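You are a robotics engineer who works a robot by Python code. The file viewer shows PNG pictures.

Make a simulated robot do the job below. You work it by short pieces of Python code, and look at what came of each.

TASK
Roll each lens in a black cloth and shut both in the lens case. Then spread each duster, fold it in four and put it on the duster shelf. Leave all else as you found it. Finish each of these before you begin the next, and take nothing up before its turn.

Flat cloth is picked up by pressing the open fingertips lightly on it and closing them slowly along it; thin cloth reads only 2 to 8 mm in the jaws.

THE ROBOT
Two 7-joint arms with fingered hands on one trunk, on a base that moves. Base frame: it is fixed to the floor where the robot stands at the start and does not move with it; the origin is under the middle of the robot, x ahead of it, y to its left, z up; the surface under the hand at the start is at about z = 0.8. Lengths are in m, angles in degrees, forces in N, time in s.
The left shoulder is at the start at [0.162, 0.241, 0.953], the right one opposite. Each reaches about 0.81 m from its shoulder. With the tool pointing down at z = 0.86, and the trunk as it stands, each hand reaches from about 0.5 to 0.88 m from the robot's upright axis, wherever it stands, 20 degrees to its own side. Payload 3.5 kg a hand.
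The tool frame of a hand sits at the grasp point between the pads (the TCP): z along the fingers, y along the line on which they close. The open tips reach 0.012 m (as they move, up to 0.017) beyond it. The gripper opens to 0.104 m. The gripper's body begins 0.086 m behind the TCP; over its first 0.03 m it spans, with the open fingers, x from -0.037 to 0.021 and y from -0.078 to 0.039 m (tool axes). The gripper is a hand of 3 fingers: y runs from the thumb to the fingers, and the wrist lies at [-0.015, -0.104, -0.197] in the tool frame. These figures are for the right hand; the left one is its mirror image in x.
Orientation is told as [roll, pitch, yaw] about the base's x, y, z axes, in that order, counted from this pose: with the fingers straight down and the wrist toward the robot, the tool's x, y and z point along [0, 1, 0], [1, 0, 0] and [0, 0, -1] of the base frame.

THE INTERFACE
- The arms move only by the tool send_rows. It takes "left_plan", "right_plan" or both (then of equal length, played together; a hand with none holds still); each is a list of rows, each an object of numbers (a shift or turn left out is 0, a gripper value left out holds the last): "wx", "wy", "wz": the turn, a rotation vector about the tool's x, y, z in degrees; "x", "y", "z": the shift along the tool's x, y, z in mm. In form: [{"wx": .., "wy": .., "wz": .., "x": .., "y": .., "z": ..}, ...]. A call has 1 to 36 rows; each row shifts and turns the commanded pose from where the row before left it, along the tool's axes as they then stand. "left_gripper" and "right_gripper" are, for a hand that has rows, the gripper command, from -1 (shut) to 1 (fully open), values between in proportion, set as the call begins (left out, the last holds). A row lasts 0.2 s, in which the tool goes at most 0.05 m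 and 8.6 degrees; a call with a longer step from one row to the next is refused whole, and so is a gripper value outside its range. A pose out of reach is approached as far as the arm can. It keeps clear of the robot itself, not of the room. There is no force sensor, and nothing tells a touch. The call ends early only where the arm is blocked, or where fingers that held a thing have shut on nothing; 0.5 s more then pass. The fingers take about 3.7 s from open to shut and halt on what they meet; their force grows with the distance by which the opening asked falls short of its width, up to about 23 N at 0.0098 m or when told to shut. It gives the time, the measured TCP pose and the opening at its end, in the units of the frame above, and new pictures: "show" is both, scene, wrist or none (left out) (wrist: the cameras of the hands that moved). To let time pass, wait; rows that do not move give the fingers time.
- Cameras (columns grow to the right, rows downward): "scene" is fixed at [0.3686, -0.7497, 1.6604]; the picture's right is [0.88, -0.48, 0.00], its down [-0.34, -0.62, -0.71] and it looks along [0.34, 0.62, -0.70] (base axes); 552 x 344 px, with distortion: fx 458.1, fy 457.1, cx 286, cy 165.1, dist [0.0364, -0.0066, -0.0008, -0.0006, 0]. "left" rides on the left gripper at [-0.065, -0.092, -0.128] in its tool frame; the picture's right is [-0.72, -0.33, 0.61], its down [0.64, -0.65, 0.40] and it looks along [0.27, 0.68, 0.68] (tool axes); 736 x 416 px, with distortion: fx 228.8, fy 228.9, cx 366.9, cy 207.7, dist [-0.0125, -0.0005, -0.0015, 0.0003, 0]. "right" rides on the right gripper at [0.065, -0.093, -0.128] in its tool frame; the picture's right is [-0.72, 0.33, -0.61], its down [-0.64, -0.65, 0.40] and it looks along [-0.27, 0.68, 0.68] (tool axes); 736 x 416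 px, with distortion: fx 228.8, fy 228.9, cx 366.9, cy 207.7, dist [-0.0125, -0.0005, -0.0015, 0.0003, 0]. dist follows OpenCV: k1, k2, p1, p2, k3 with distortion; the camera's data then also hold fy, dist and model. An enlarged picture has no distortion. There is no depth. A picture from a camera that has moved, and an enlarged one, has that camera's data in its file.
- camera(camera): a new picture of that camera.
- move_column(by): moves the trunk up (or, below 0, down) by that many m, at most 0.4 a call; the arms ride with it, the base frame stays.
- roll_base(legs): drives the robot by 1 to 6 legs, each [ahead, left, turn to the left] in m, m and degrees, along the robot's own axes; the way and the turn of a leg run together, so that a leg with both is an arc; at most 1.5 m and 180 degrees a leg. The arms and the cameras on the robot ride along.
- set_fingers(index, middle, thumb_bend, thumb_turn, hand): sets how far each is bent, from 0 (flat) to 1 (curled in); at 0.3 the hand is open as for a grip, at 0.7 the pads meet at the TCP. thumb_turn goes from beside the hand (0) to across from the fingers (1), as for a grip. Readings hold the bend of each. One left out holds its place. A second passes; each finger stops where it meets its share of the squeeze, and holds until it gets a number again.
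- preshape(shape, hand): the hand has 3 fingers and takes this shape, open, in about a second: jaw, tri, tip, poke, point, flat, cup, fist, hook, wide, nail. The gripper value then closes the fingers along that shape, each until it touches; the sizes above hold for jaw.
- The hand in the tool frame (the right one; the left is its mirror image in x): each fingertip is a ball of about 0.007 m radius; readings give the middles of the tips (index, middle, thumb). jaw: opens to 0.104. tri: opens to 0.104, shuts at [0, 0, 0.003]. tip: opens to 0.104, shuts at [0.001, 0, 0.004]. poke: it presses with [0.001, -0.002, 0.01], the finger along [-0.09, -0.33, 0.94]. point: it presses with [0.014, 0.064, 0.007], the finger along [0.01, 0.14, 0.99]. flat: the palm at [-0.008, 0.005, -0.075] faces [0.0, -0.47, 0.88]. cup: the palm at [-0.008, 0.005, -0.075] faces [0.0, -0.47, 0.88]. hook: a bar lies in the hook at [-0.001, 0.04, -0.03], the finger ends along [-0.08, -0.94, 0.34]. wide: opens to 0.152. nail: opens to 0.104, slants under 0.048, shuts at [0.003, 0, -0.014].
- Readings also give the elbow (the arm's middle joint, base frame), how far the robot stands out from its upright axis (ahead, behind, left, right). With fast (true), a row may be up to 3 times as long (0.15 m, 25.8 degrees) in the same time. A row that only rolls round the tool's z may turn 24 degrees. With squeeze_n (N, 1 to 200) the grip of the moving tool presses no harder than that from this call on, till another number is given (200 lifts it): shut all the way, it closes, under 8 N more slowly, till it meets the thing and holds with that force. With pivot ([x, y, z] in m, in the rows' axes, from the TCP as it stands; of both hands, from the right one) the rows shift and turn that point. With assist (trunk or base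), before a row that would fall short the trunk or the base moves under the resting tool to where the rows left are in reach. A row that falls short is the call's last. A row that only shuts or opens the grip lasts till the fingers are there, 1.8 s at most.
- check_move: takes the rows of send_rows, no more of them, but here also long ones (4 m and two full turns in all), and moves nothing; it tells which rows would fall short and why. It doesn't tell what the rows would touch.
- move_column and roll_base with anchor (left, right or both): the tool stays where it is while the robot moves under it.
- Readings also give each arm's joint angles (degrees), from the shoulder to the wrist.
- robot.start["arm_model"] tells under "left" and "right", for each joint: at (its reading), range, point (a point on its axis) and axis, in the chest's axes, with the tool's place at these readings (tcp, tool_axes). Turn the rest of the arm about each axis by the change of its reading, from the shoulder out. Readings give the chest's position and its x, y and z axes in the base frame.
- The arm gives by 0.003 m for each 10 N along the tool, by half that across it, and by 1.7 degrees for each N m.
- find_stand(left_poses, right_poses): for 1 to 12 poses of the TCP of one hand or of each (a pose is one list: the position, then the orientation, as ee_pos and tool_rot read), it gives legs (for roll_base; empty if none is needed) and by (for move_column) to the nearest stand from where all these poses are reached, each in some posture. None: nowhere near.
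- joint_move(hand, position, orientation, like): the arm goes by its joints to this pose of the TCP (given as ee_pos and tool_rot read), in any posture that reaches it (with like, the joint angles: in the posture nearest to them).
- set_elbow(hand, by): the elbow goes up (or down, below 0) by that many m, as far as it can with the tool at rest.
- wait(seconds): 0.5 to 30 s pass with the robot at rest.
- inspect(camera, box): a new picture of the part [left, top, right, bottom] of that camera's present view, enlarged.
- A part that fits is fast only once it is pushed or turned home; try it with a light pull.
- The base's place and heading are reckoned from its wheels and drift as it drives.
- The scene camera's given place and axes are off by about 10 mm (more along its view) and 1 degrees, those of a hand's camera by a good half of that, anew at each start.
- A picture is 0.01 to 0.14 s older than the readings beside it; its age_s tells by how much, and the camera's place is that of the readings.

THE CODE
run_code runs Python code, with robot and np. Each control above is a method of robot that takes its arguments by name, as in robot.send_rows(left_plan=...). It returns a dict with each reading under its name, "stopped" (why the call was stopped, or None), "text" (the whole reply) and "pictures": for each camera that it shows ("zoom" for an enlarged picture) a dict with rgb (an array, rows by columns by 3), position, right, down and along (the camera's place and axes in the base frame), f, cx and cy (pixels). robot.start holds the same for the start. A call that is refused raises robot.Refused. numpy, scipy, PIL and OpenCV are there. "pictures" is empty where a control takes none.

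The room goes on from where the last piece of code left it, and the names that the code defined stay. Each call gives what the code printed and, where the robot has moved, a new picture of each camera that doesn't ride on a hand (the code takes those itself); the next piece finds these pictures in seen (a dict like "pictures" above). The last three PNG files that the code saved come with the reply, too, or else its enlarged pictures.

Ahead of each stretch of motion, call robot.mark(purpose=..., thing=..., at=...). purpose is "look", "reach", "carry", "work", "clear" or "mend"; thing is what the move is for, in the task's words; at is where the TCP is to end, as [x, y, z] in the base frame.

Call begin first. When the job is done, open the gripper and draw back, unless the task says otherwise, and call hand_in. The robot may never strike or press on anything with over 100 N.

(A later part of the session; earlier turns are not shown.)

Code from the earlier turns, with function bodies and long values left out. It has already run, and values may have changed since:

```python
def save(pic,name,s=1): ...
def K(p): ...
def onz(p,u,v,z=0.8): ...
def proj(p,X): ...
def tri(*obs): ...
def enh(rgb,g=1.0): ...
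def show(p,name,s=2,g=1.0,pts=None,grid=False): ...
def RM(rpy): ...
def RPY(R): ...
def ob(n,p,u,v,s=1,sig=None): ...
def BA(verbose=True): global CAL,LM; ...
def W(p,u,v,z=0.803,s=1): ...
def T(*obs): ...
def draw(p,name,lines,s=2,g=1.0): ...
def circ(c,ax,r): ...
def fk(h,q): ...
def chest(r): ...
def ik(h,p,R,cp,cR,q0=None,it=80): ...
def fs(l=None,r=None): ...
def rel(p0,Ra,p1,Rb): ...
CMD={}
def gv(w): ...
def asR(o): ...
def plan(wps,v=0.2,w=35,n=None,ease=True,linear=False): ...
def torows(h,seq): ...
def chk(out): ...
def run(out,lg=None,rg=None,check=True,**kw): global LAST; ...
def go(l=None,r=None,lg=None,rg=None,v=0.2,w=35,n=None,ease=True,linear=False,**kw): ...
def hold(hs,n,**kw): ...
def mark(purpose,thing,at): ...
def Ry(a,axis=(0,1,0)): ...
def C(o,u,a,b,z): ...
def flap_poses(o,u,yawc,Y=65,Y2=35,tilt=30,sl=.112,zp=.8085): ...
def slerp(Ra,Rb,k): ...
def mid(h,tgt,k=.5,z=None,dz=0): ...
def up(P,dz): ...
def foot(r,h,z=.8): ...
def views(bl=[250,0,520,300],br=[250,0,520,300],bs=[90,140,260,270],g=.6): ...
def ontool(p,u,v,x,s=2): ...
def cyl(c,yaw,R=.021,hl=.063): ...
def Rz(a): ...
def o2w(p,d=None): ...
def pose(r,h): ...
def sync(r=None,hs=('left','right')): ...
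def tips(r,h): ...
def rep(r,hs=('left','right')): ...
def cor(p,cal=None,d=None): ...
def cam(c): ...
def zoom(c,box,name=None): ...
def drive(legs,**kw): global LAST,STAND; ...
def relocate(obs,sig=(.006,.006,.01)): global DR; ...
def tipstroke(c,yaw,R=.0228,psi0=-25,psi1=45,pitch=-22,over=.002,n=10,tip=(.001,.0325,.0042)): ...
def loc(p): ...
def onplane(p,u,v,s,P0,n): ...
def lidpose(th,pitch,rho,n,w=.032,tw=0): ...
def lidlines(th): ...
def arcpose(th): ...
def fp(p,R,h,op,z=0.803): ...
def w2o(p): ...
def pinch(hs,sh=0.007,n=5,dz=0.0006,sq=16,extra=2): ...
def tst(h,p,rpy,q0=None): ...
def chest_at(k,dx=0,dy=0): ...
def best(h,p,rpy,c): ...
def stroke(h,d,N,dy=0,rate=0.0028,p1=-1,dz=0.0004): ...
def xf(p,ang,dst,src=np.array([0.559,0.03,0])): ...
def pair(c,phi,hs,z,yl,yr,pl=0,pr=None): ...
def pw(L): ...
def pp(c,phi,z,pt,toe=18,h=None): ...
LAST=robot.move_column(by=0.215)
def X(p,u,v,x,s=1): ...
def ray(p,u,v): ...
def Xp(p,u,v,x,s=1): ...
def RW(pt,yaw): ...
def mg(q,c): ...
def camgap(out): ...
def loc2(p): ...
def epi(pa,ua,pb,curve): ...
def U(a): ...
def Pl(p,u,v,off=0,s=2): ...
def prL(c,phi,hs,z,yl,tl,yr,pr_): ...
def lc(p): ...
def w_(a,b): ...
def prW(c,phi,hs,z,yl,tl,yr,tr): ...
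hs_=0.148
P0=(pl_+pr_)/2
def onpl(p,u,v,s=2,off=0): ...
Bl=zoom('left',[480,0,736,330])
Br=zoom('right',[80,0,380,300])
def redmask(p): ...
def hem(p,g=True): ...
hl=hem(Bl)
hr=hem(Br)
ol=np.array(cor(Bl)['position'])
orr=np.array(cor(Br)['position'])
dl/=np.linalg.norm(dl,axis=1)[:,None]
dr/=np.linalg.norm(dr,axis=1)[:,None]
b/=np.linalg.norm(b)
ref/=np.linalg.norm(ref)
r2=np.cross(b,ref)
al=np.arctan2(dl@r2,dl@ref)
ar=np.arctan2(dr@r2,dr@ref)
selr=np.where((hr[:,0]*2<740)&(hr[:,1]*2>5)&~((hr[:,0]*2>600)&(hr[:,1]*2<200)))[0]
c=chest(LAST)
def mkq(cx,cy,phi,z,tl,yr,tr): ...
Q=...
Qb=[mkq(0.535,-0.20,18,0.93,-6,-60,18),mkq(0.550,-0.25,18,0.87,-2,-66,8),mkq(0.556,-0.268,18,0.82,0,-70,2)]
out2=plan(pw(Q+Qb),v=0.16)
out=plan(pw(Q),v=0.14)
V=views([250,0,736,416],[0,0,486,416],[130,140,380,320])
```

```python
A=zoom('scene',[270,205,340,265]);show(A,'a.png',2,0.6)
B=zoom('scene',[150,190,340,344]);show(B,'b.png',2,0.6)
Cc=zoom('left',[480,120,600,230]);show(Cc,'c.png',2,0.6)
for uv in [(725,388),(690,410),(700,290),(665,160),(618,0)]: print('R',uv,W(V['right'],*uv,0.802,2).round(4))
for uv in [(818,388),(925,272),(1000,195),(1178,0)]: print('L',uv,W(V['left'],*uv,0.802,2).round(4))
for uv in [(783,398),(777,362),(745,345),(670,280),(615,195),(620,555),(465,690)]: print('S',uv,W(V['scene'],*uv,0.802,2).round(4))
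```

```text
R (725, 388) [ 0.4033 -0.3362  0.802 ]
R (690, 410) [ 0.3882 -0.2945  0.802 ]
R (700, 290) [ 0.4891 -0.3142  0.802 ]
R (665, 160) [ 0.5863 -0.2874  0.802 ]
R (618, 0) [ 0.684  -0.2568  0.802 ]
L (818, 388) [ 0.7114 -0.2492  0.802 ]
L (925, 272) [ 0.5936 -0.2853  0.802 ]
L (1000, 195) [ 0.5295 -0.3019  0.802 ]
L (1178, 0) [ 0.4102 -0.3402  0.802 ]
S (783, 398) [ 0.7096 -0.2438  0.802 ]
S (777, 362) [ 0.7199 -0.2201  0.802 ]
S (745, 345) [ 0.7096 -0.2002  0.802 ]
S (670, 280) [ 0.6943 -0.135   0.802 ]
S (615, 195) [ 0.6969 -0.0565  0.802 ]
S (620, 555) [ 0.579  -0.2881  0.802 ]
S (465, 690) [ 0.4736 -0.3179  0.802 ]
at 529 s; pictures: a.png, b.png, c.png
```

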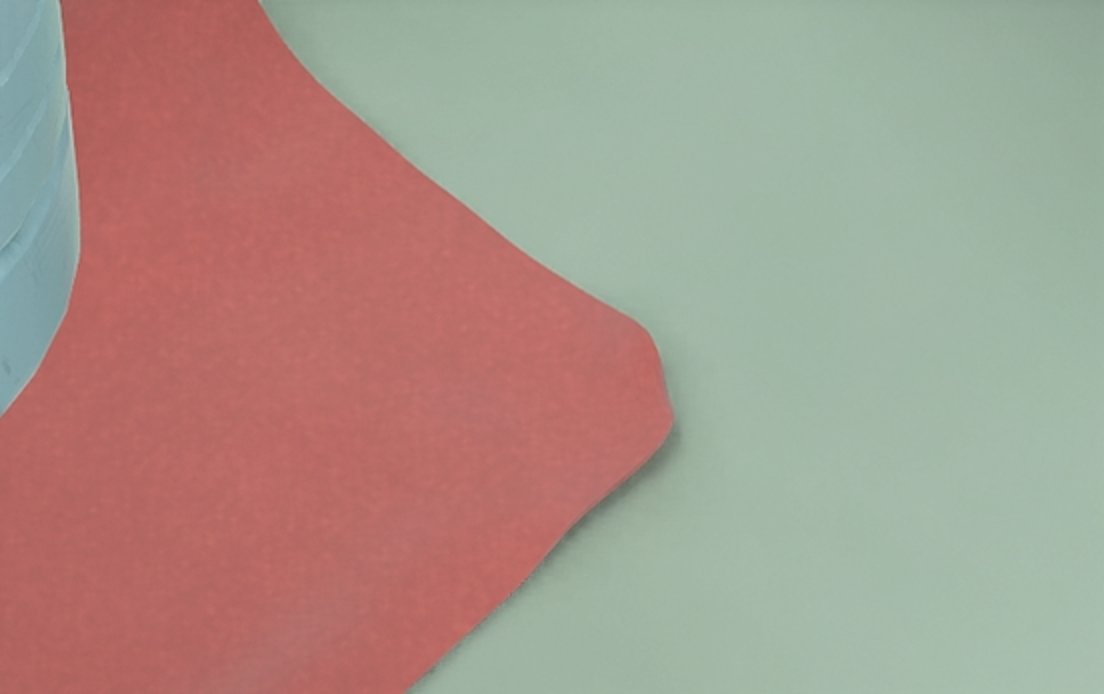

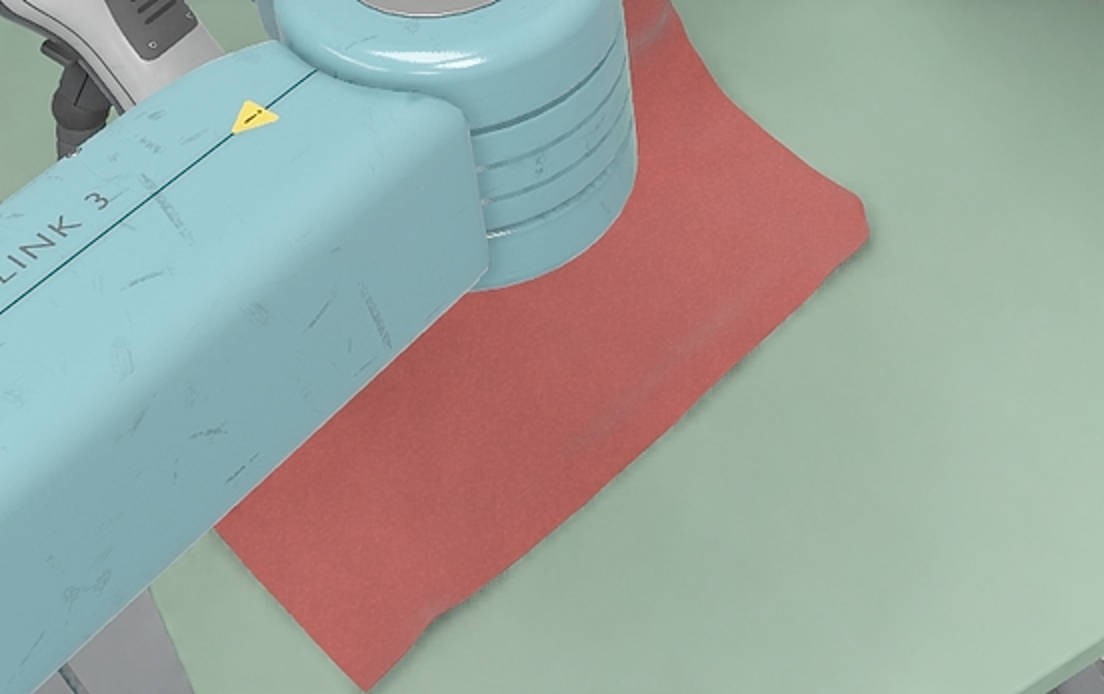

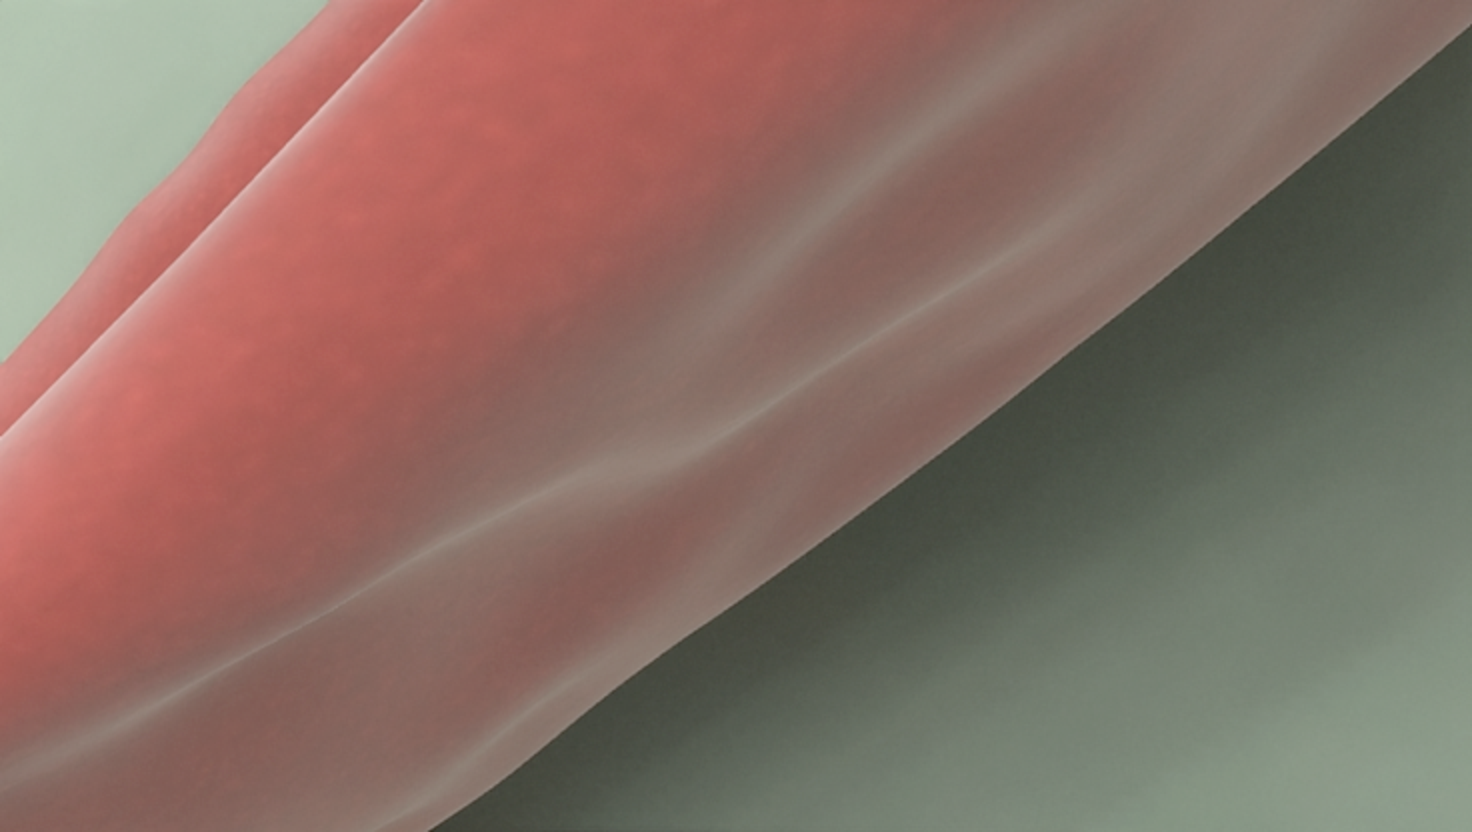

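```python
Cn=np.array([0.4033,-0.3362]);ph=16.3;uu=U(ph);nn=U(ph+90)
def fq(n,z,tl,yr,tr,a=0.166): 
    cc=Cn+uu*a+nn*n;return prW(cc,ph,hs_,z,ph-90,tl,yr,tr)
Q=[fq(0.143,0.942,-9,-54,24),fq(0.09,0.921,-6,-60,17),fq(0.052,0.888,-3,-67,9),fq(0.032,0.848,0,-73,2)]
for q in Q: print(q[0][0].round(3),q[1][0].round(3),mg(q,c))
out=plan(pw(Q),v=0.11);print(len(out['left']),chk(out),min(camgap(out)))
mark('work','red duster',Q[-1][0][0])
r=run(out)
V=views([250,0,736,380],[0,0,486,380],[130,170,380,344])
```

```text
[ 0.665 -0.111  0.942] [ 0.38  -0.194  0.942] [51.5, 4.3]
[ 0.679 -0.162  0.921] [ 0.395 -0.245  0.921] [56.7, 10.1]
[ 0.69  -0.198  0.888] [ 0.406 -0.281  0.888] [47.0, 13.4]
[ 0.696 -0.217  0.848] [ 0.412 -0.3    0.848] [38.6, 14.8]
11 ['every row is in reach'] 0.118
left [ 0.6957 -0.2173  0.8479] [  0.2   0.1 -73.6] err [ 0.   0.1 -0.1] [ 0.2 -0.2  0.1] w 0.0019 tips [[-0.0069, 0.0071, 0.0043], [0.0109, 0.0067, 0.0036], [0.0013, -0.0024, -0.0005]] q [80.2, 15.7, -106.0, 57.5, 118.0, -35.9, -49.7]
right [ 0.4128 -0.3011  0.847 ] [ -1.9   0.5 -73. ] err [ 1.2 -0.6 -1. ] [-0.1 -0.   0. ] w 0.0 tips [[0.0045, 0.0025, 0.0037], [-0.01, 0.0008, 0.0032], [-0.0009, -0.0101, 0.0024]] q [71.4, -1.6, -111.6, 105.5, -112.3, 114.0, 8.5]
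t 531.8 stopped None chest [0.1705, -0.2516, 1.2505] base [0.1319, -0.2549, -0.6]
at 532 s; pictures: scene, a.png, b.png, c.png
```

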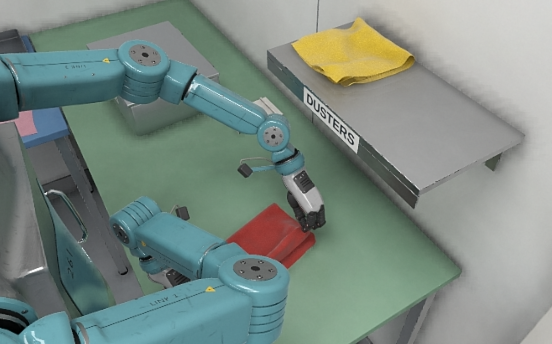

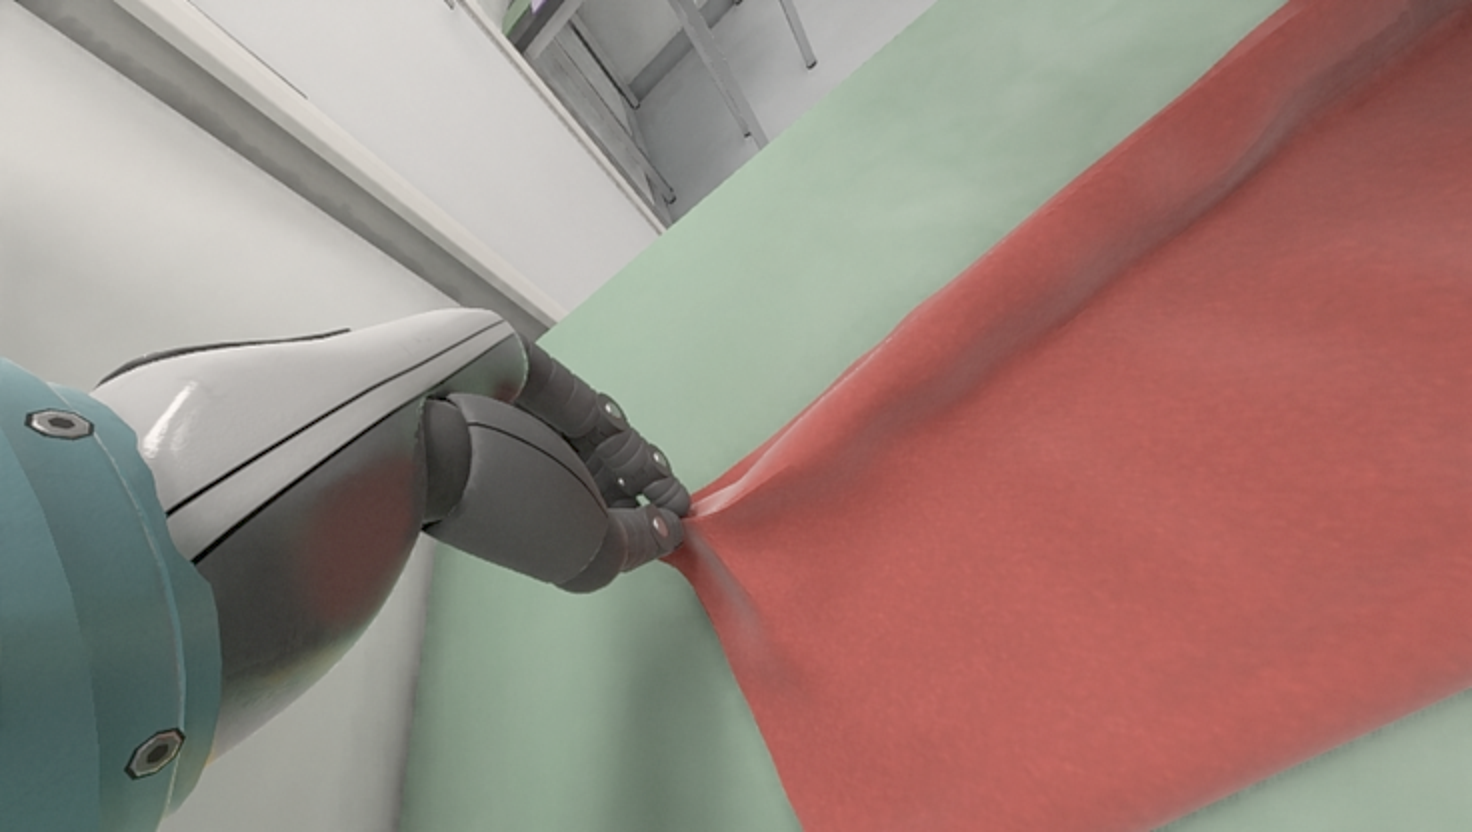

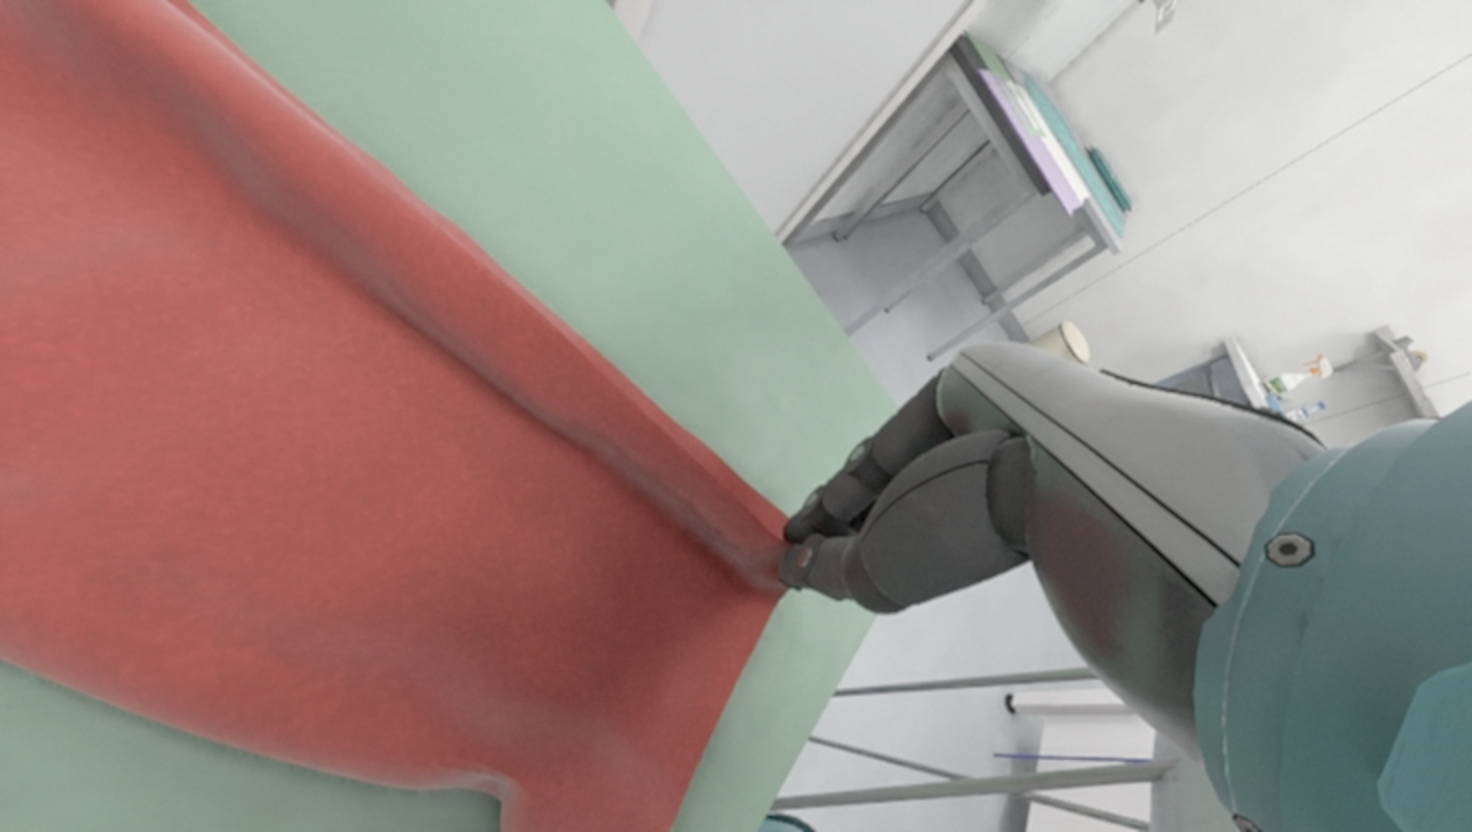

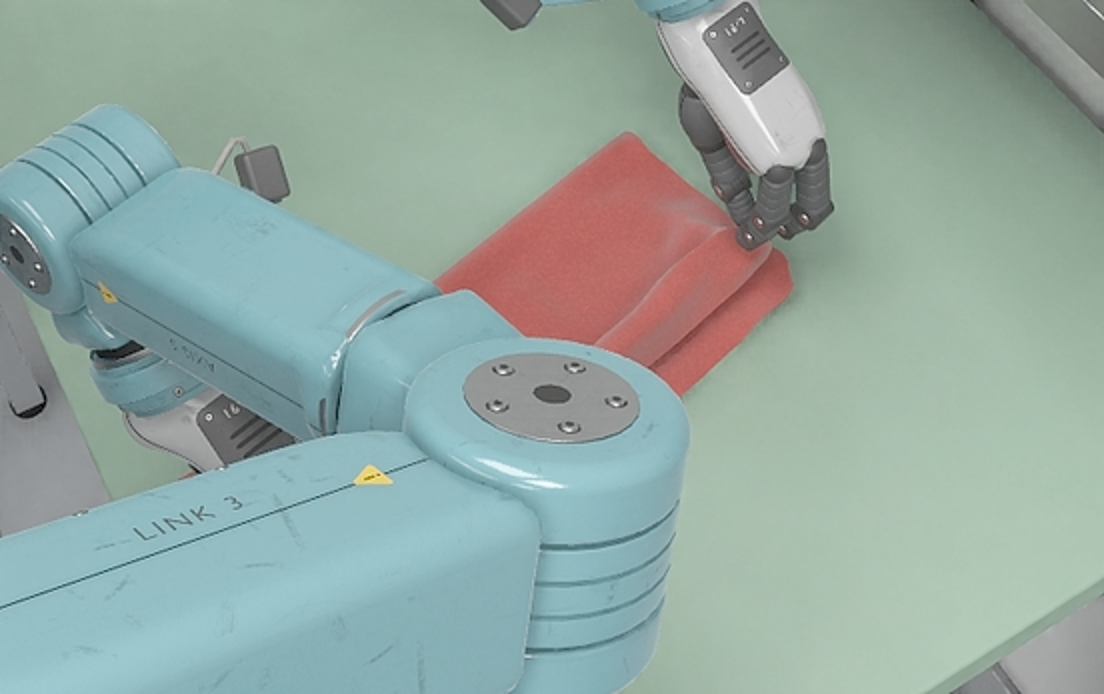

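```python
def l2(p): return np.round([(np.array(p[:2])-Cn)@uu,(np.array(p[:2])-Cn)@nn],3)
for uv in [(793,290),(787,255),(685,397),(627,132),(440,278)]: print('S',uv,l2(W(V['scene'],*uv,0.802,2)))
for uv in [(1150,830),(1470,685),(805,830)]: print('L',uv,l2(W(V['left'],*uv,0.802,2)))
for uv in [(0,660),(250,755),(430,790),(500,800),(670,830)]: print('R',uv,l2(W(V['right'],*uv,0.802,2)))
A=zoom('scene',[255,205,335,275]);show(A,'a.png',2,0.6)
B=zoom('left',[380,0,736,260]);show(B,'b.png',2,0.6)
Cc=zoom('right',[0,0,340,260]);show(Cc,'c.png',2,0.6)
```

```text
S (793, 290) [0.322 0.003]
S (787, 255) [0.337 0.022]
S (685, 397) [ 0.23  -0.002]
S (627, 132) [0.336 0.153]
S (440, 278) [0.187 0.151]
L (1150, 830) [0.256 0.15 ]
L (1470, 685) [0.194 0.149]
L (805, 830) [0.333 0.123]
R (0, 660) [0.148 0.149]
R (250, 755) [0.102 0.146]
R (430, 790) [0.066 0.138]
R (500, 800) [0.049 0.134]
R (670, 830) [-0.003  0.122]
at 532 s; pictures: a.png, b.png, c.png
```

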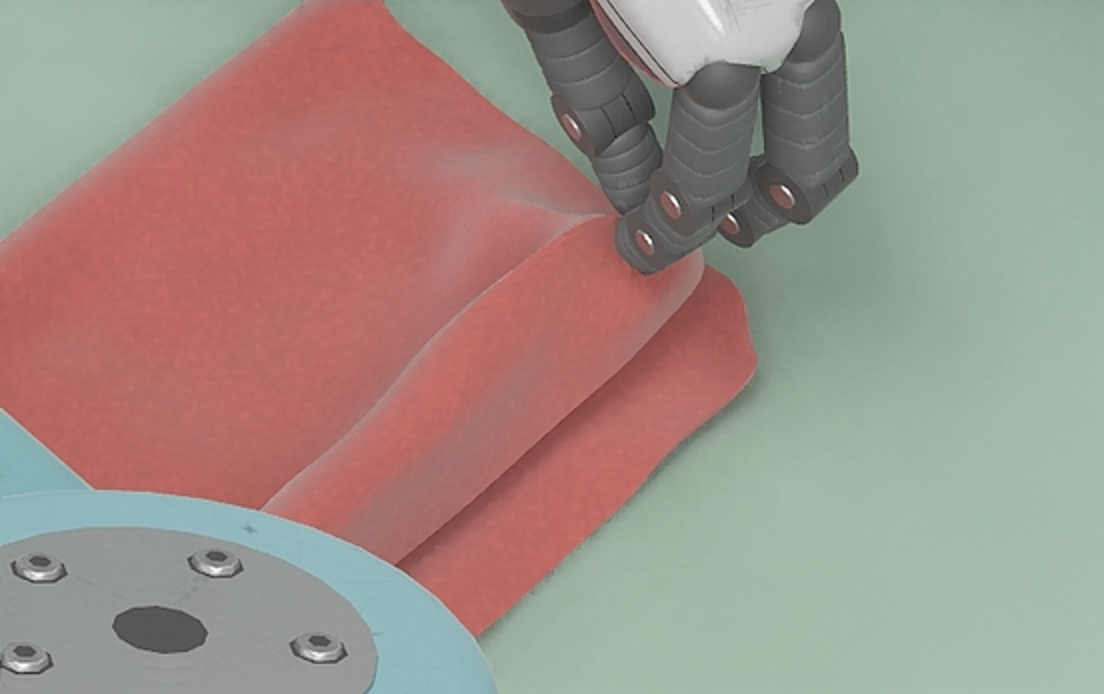

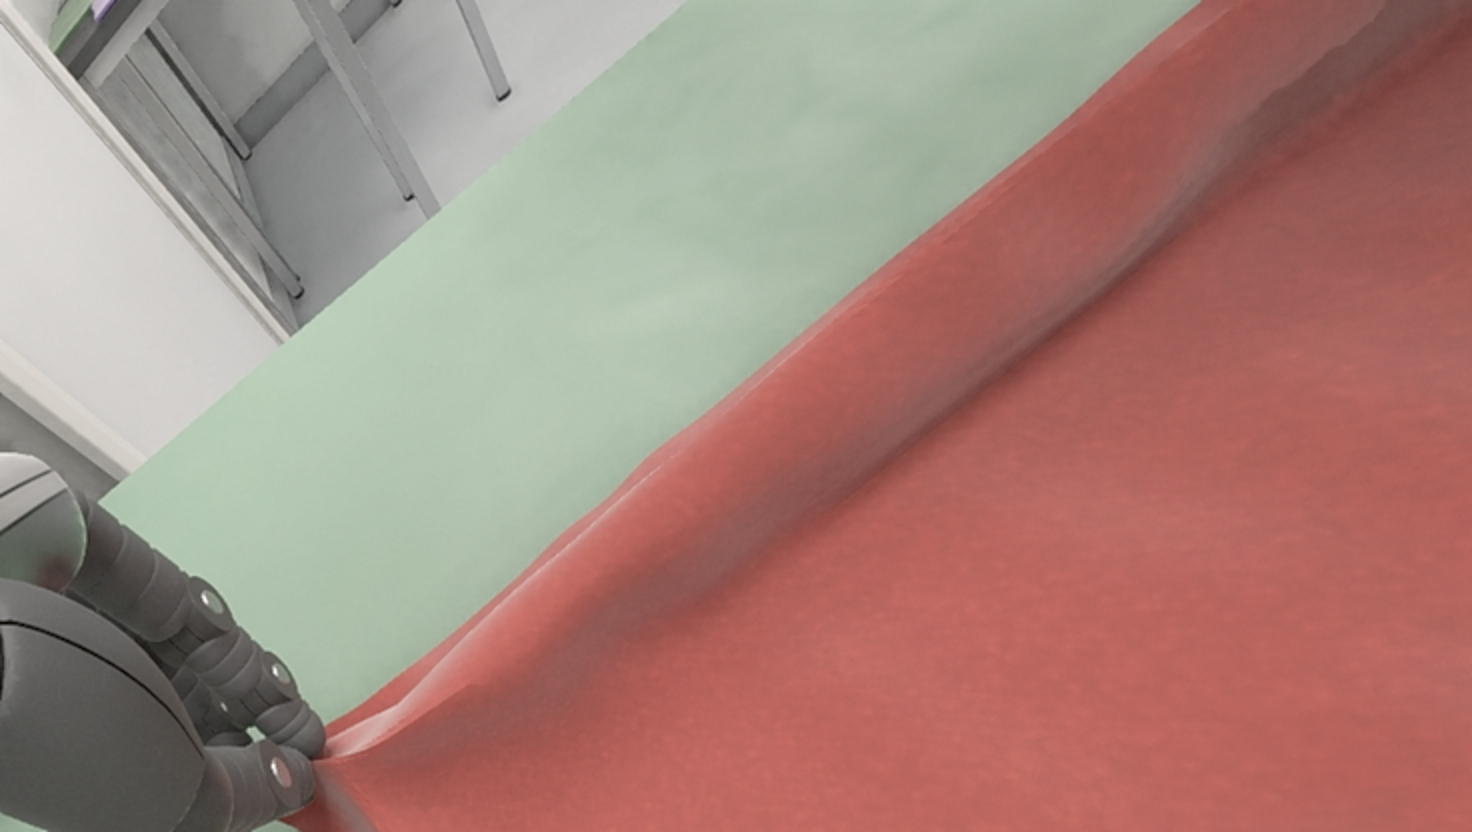

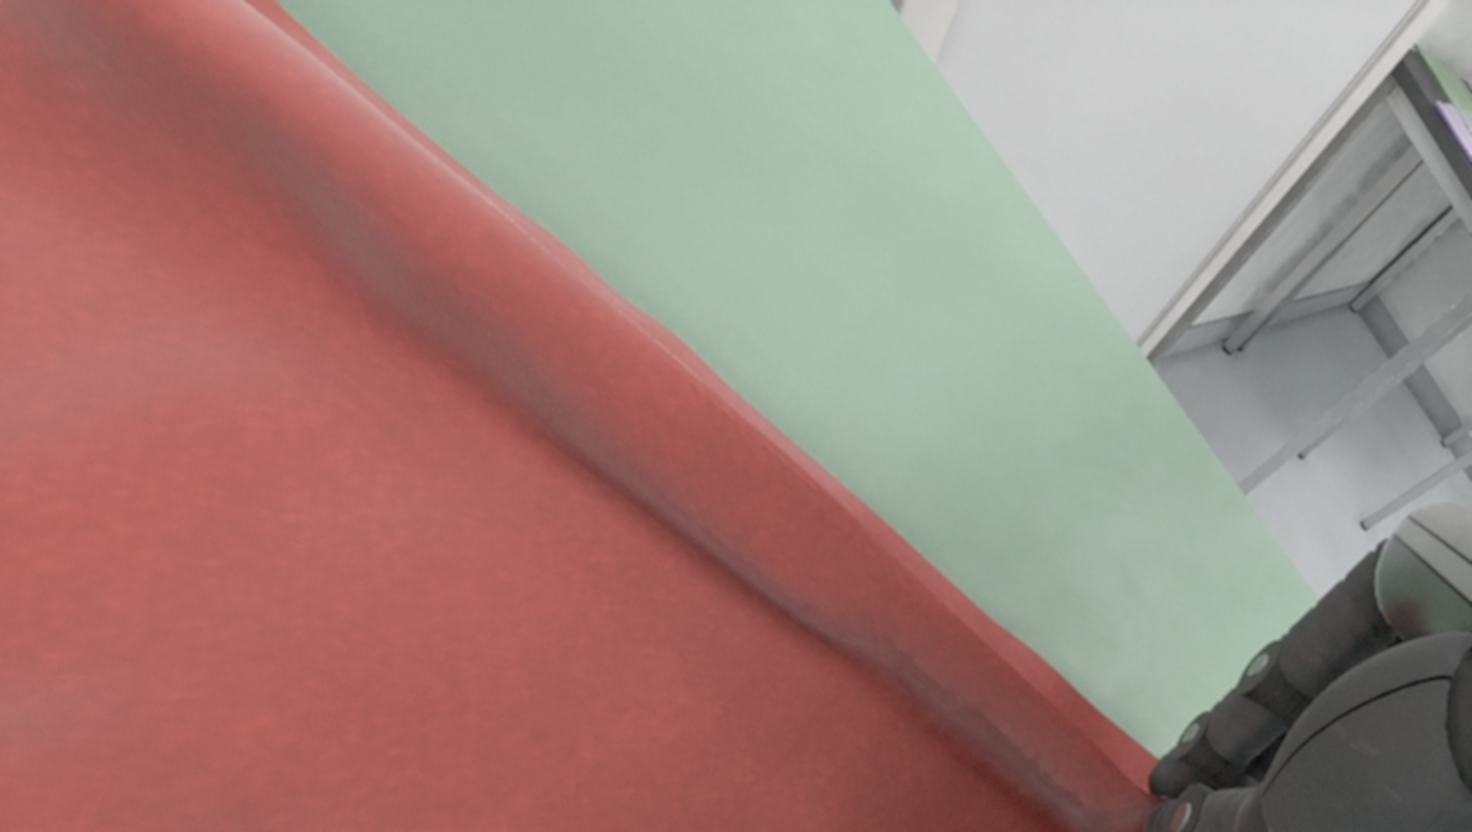

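```python
Q=[fq(0.019,0.850,0,-73.7,0),fq(0.012,0.840,0,-73.7,0),fq(0.015,0.828,0,-73.7,0),fq(0.019,0.819,0,-73.7,0)]
mark('work','red duster',Q[-1][0][0])
out=plan(pw(Q),v=0.05);print(len(out['left']))
r=run(out)
V=views([250,0,736,380],[0,0,486,380],[235,195,345,290])
```

```text
7
left [ 0.7001 -0.2297  0.8185] [  0.2   0.  -73.5] err [ 0.7  0.1 -0.5] [ 0.1 -0.2  0.2] w 0.0019 tips [[-0.0069, 0.0071, 0.0043], [0.0109, 0.0067, 0.0036], [0.0013, -0.0024, -0.0005]] q [75.2, 10.4, -102.9, 47.6, 118.8, -37.1, -55.5]
right [ 0.4164 -0.3133  0.8185] [ -0.   -0.2 -73.9] err [ 1.1 -0.4 -0.5] [-0.2 -0.1 -0.2] w 0.0 tips [[0.0045, 0.0025, 0.0037], [-0.01, 0.0008, 0.0032], [-0.0009, -0.0101, 0.0024]] q [72.1, -1.8, -117.9, 103.6, -113.9, 108.4, 10.6]
t 533.9 stopped None chest [0.1706, -0.2514, 1.2499] base [0.1319, -0.2549, -0.6]
at 534 s; pictures: scene, a.png, b.png, c.png
```

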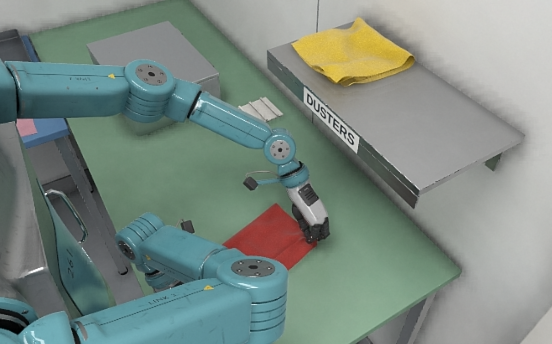

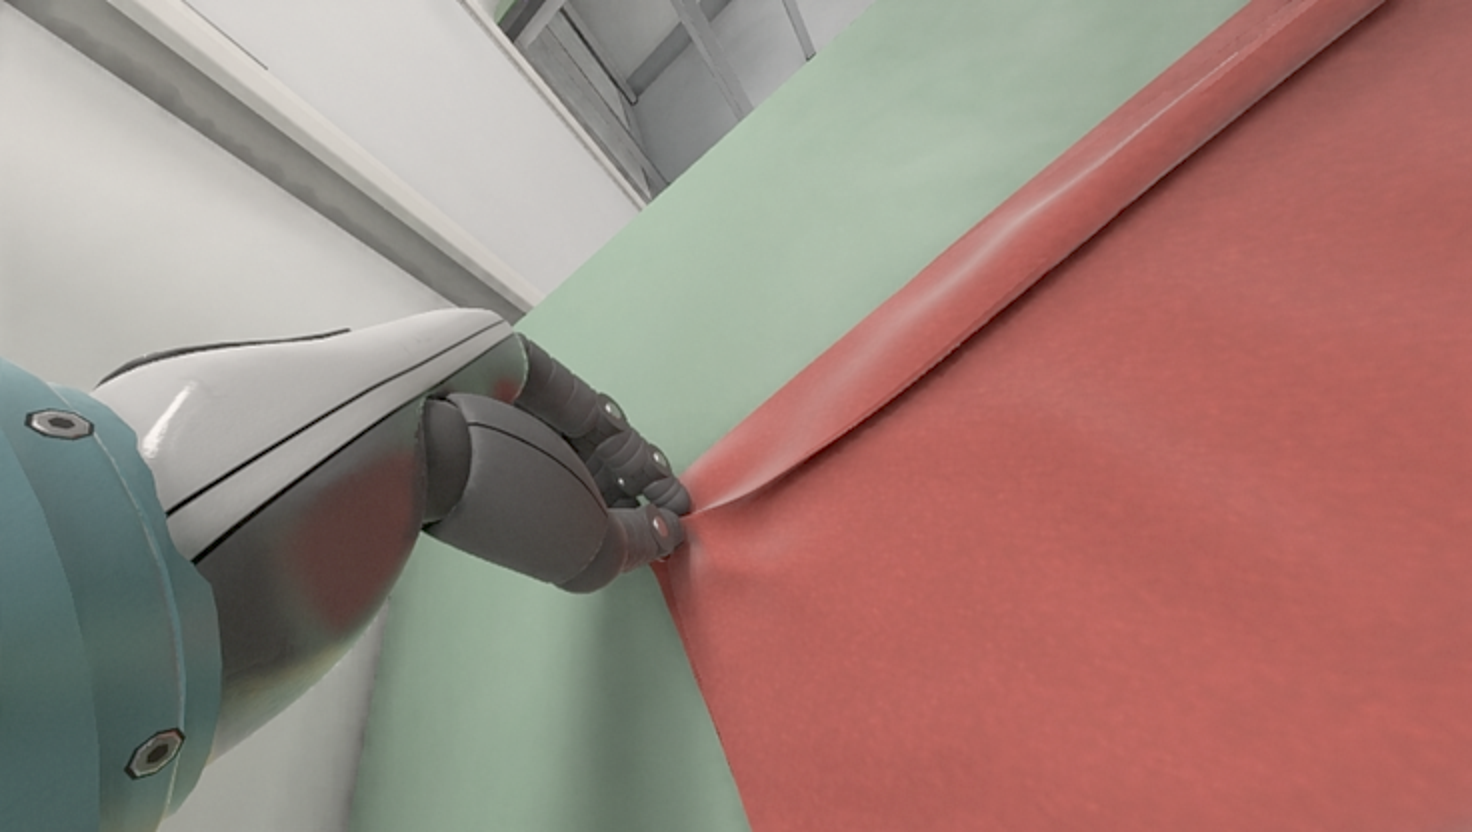

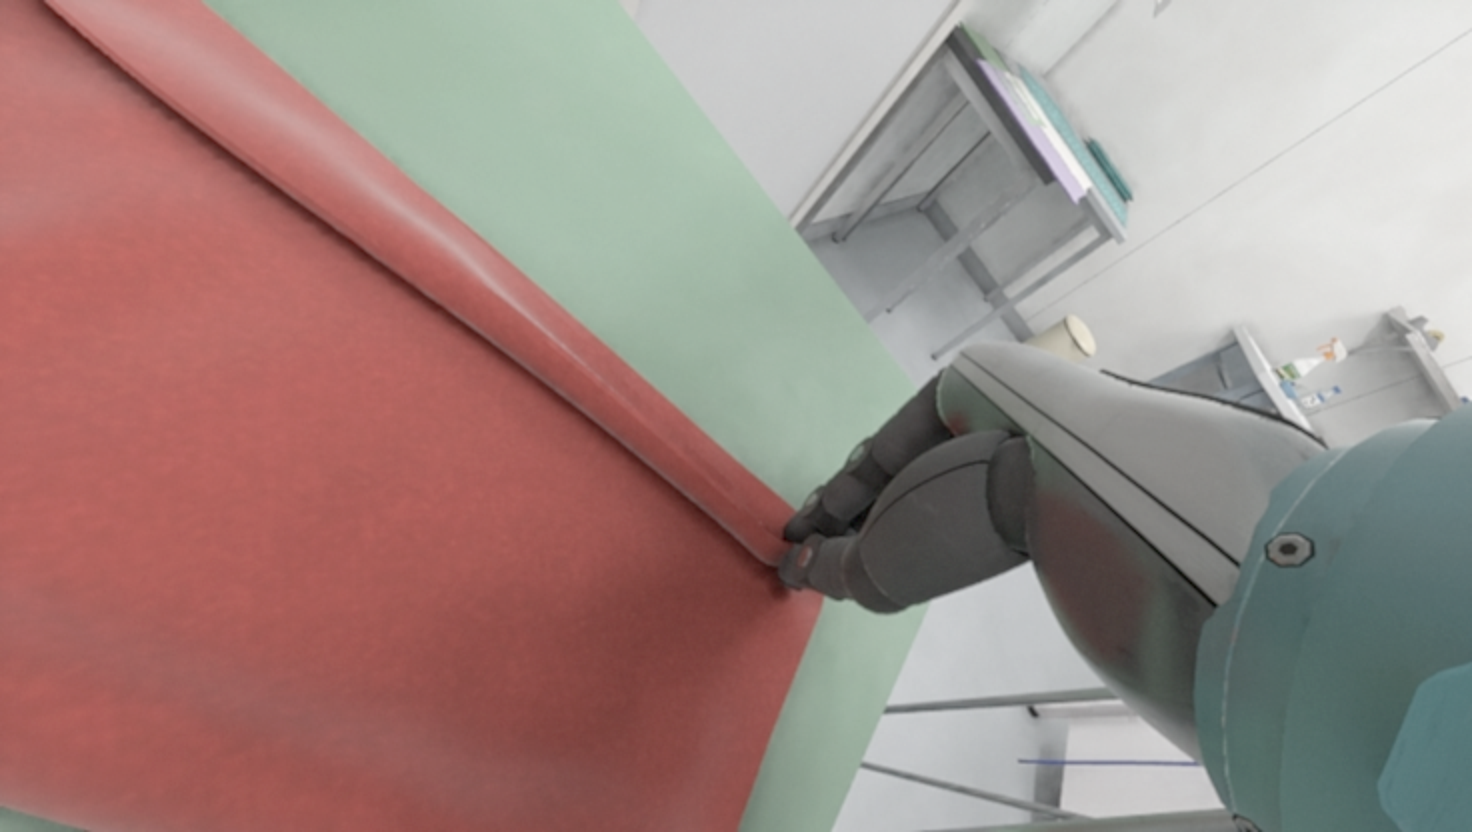

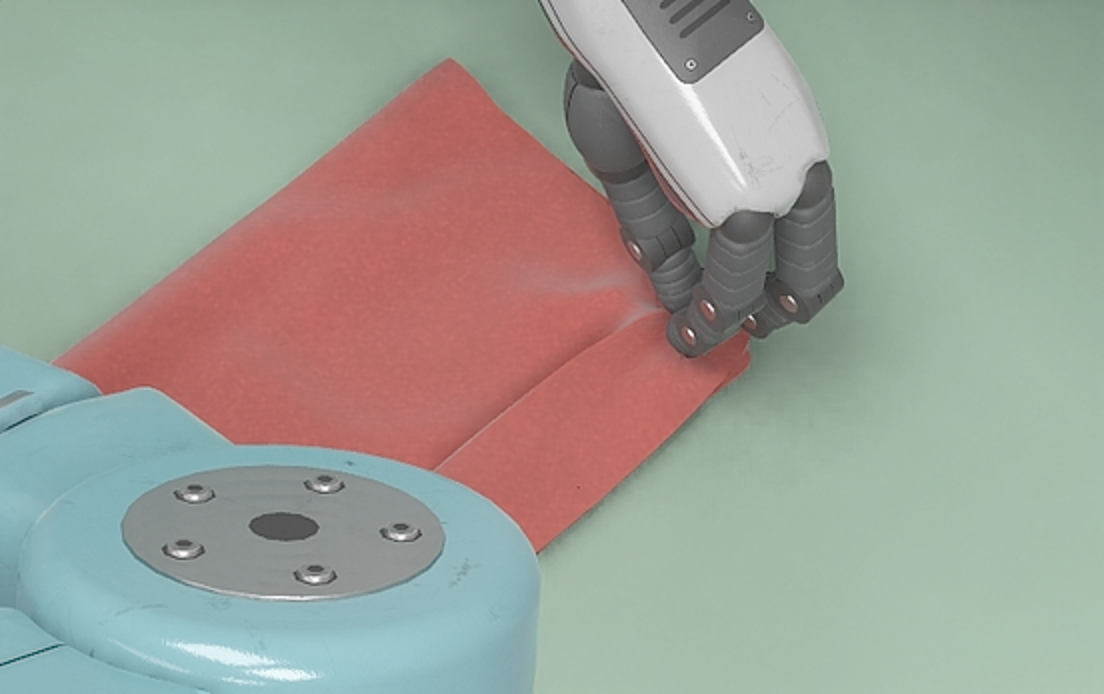

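```python
pl_,Rl_=CMD['left'];pr_,Rr_=CMD['right']
mark('clear','red duster',pl_+[0,0,0.03])
n3=np.r_[nn,0]
offs=[(-0.001,0),(-0.004,0),(-0.007,0.001),(-0.009,0.004),(-0.009,0.012),(-0.008,0.024)]
out={'left':[(pl_+n3*a+[0,0,b],Rl_) for a,b in offs],'right':[(pr_+n3*a+[0,0,b],Rr_) for a,b in offs]}
r=run(out,lg=gv(0.026),rg=gv(0.026))
V=views([250,0,736,380],[0,0,486,380],[235,195,345,290])
c=chest(LAST)
cc=Cn+uu*0.167+nn*0.0765
qh=pp(cc,ph+90,0.86,0,18,0.0555);qg=pp(cc,ph+90,0.81,0,18,0.0555)
print(cc,qh[0][0],qh[1][0],mg(qh,c),mg(qg,c))
```

```text
left [ 0.7018 -0.2375  0.8424] [  0.3   0.1 -73.5] err [ 0.2  0.  -0.6] [ 0.2 -0.3  0.2] w 0.0254 tips [[-0.006, 0.0195, 0.0047], [0.0113, 0.02, 0.0031], [0.0005, -0.022, 0.0026]] q [78.5, 11.2, -104.0, 51.6, 117.4, -37.3, -50.6]
right [ 0.4181 -0.3214  0.8423] [  0.1  -0.2 -73.9] err [ 0.6 -0.8 -0.7] [-0.2 -0.2 -0.2] w 0.0245 tips [[0.0051, 0.0197, 0.0047], [-0.0111, 0.0199, 0.0039], [0.0009, -0.0223, 0.0026]] q [77.2, -1.1, -118.2, 108.5, -109.3, 107.6, 13.0]
t 536.5 stopped None chest [0.1707, -0.2516, 1.25] base [0.1319, -0.2549, -0.6]
[ 0.5421 -0.2159] [ 0.5265 -0.1626  0.86  ] [ 0.5577 -0.2692  0.86  ] [21.1, 11.7] [28.7, 5.5]
at 536 s; pictures: scene, a.png, b.png, c.png
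```

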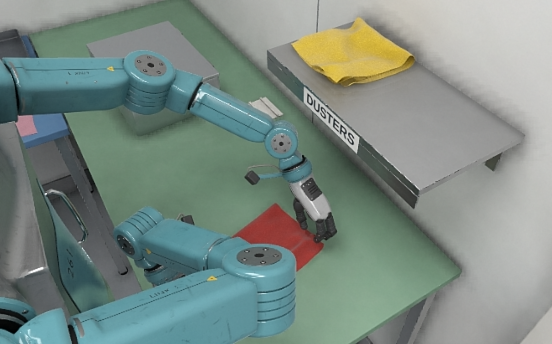

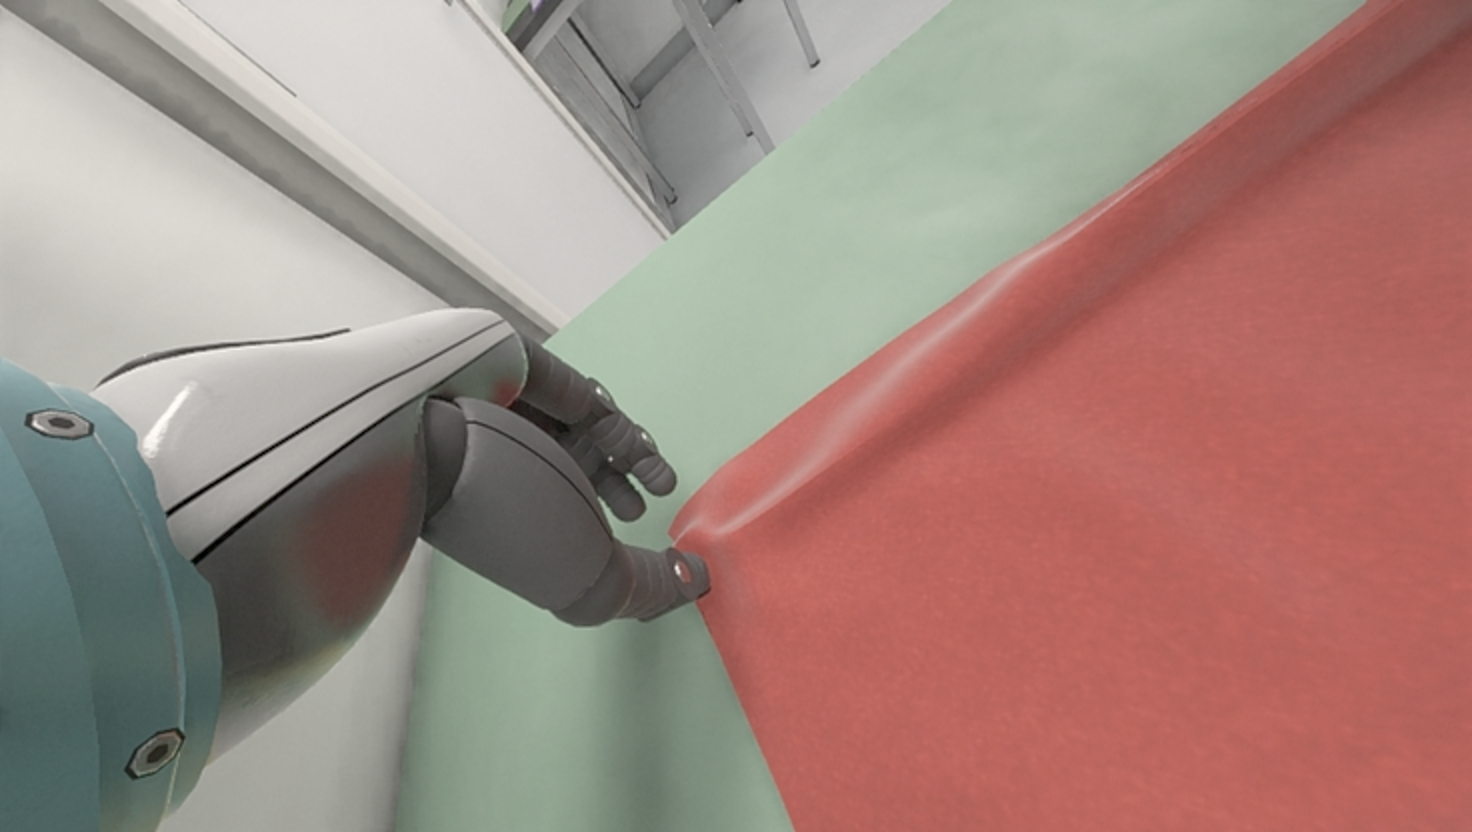

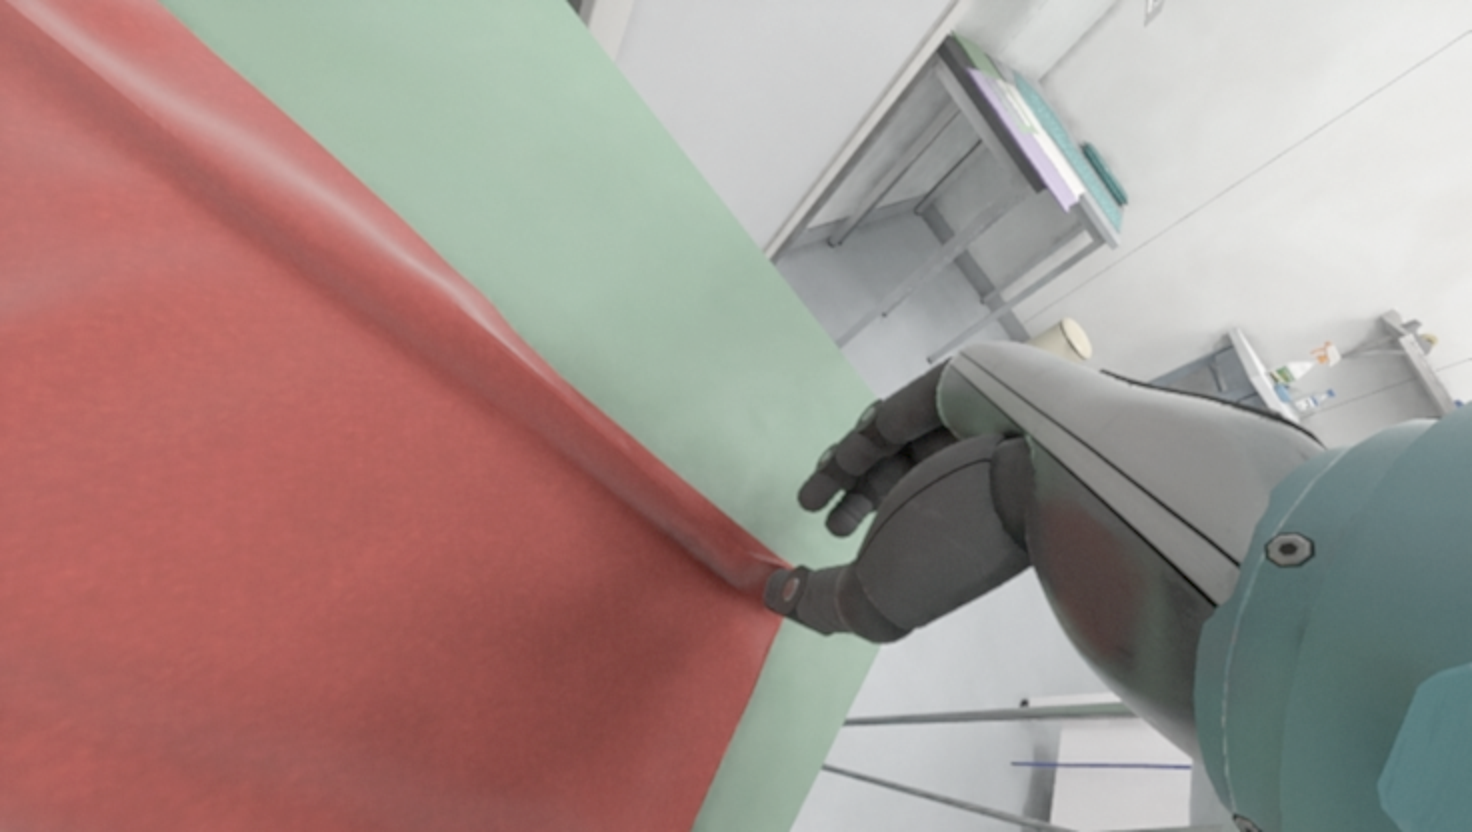

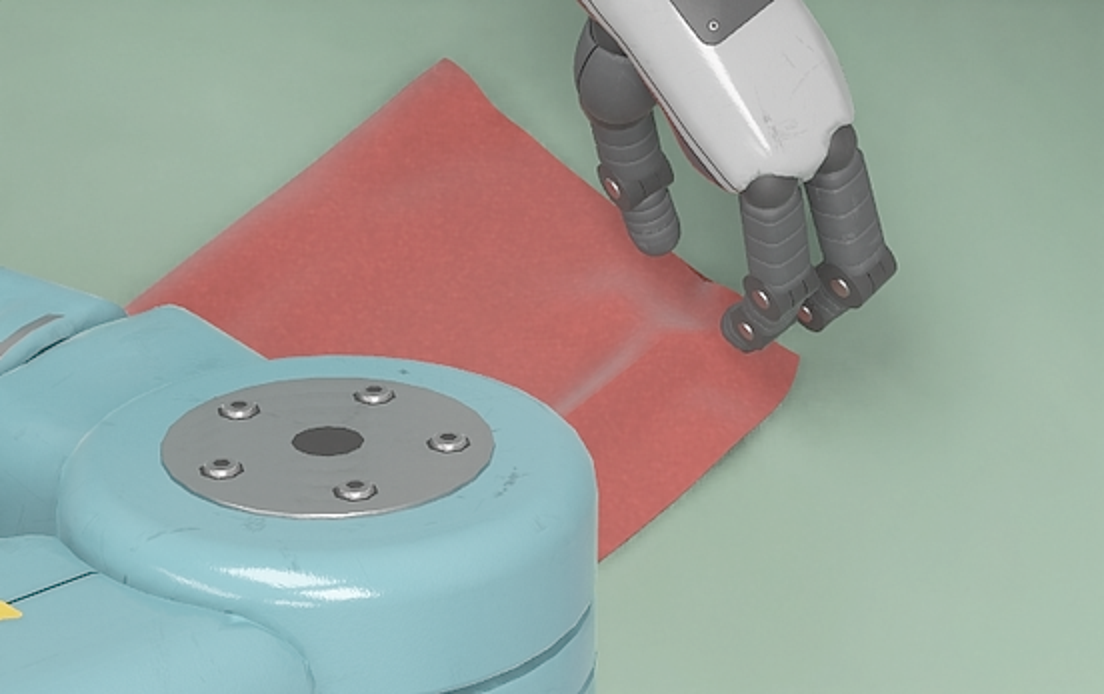

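```python
for uv in [(800,355),(790,400),(600,562),(445,58)]: print('S',uv,l2(W(V['scene'],*uv,0.803,2)))
for uv in [(668,533),(725,462),(850,375),(985,275),(1365,0)]: print('L',uv,l2(W(V['left'],*uv,0.803,2)))
cc=Cn+uu*0.167+nn*0.0765
qh=pp(cc,ph+90,0.858,0,18,0.0555)
out=plan({'left':[((0.66,-0.18,0.875),[0,0,-58]),((0.585,-0.145,0.88),[0,0,-28]),qh[0]],
 'right':[((0.465,-0.345,0.875),[0,0,-45]),((0.53,-0.335,0.88),[0,0,0]),qh[1]]},v=0.2,w=40)
print(len(out['left']),chk(out),camgap(out))
```

```text
S (800, 355) [ 0.332 -0.013]
S (790, 400) [ 0.318 -0.021]
S (600, 562) [ 0.237 -0.019]
S (445, 58) [0.338 0.15 ]
L (668, 533) [ 0.332 -0.013]
L (725, 462) [ 0.291 -0.023]
L (850, 375) [ 0.228 -0.016]
L (985, 275) [ 0.171 -0.012]
L (1365, 0) [ 0.06  -0.003]
16 ['every row is in reach'] [0.157, 0.153, 0.15, 0.147, 0.141, 0.135, 0.129, 0.125, 0.121, 0.117, 0.112, 0.102, 0.086, 0.067, 0.051, 0.044]
at 536 s; pictures: scene
```

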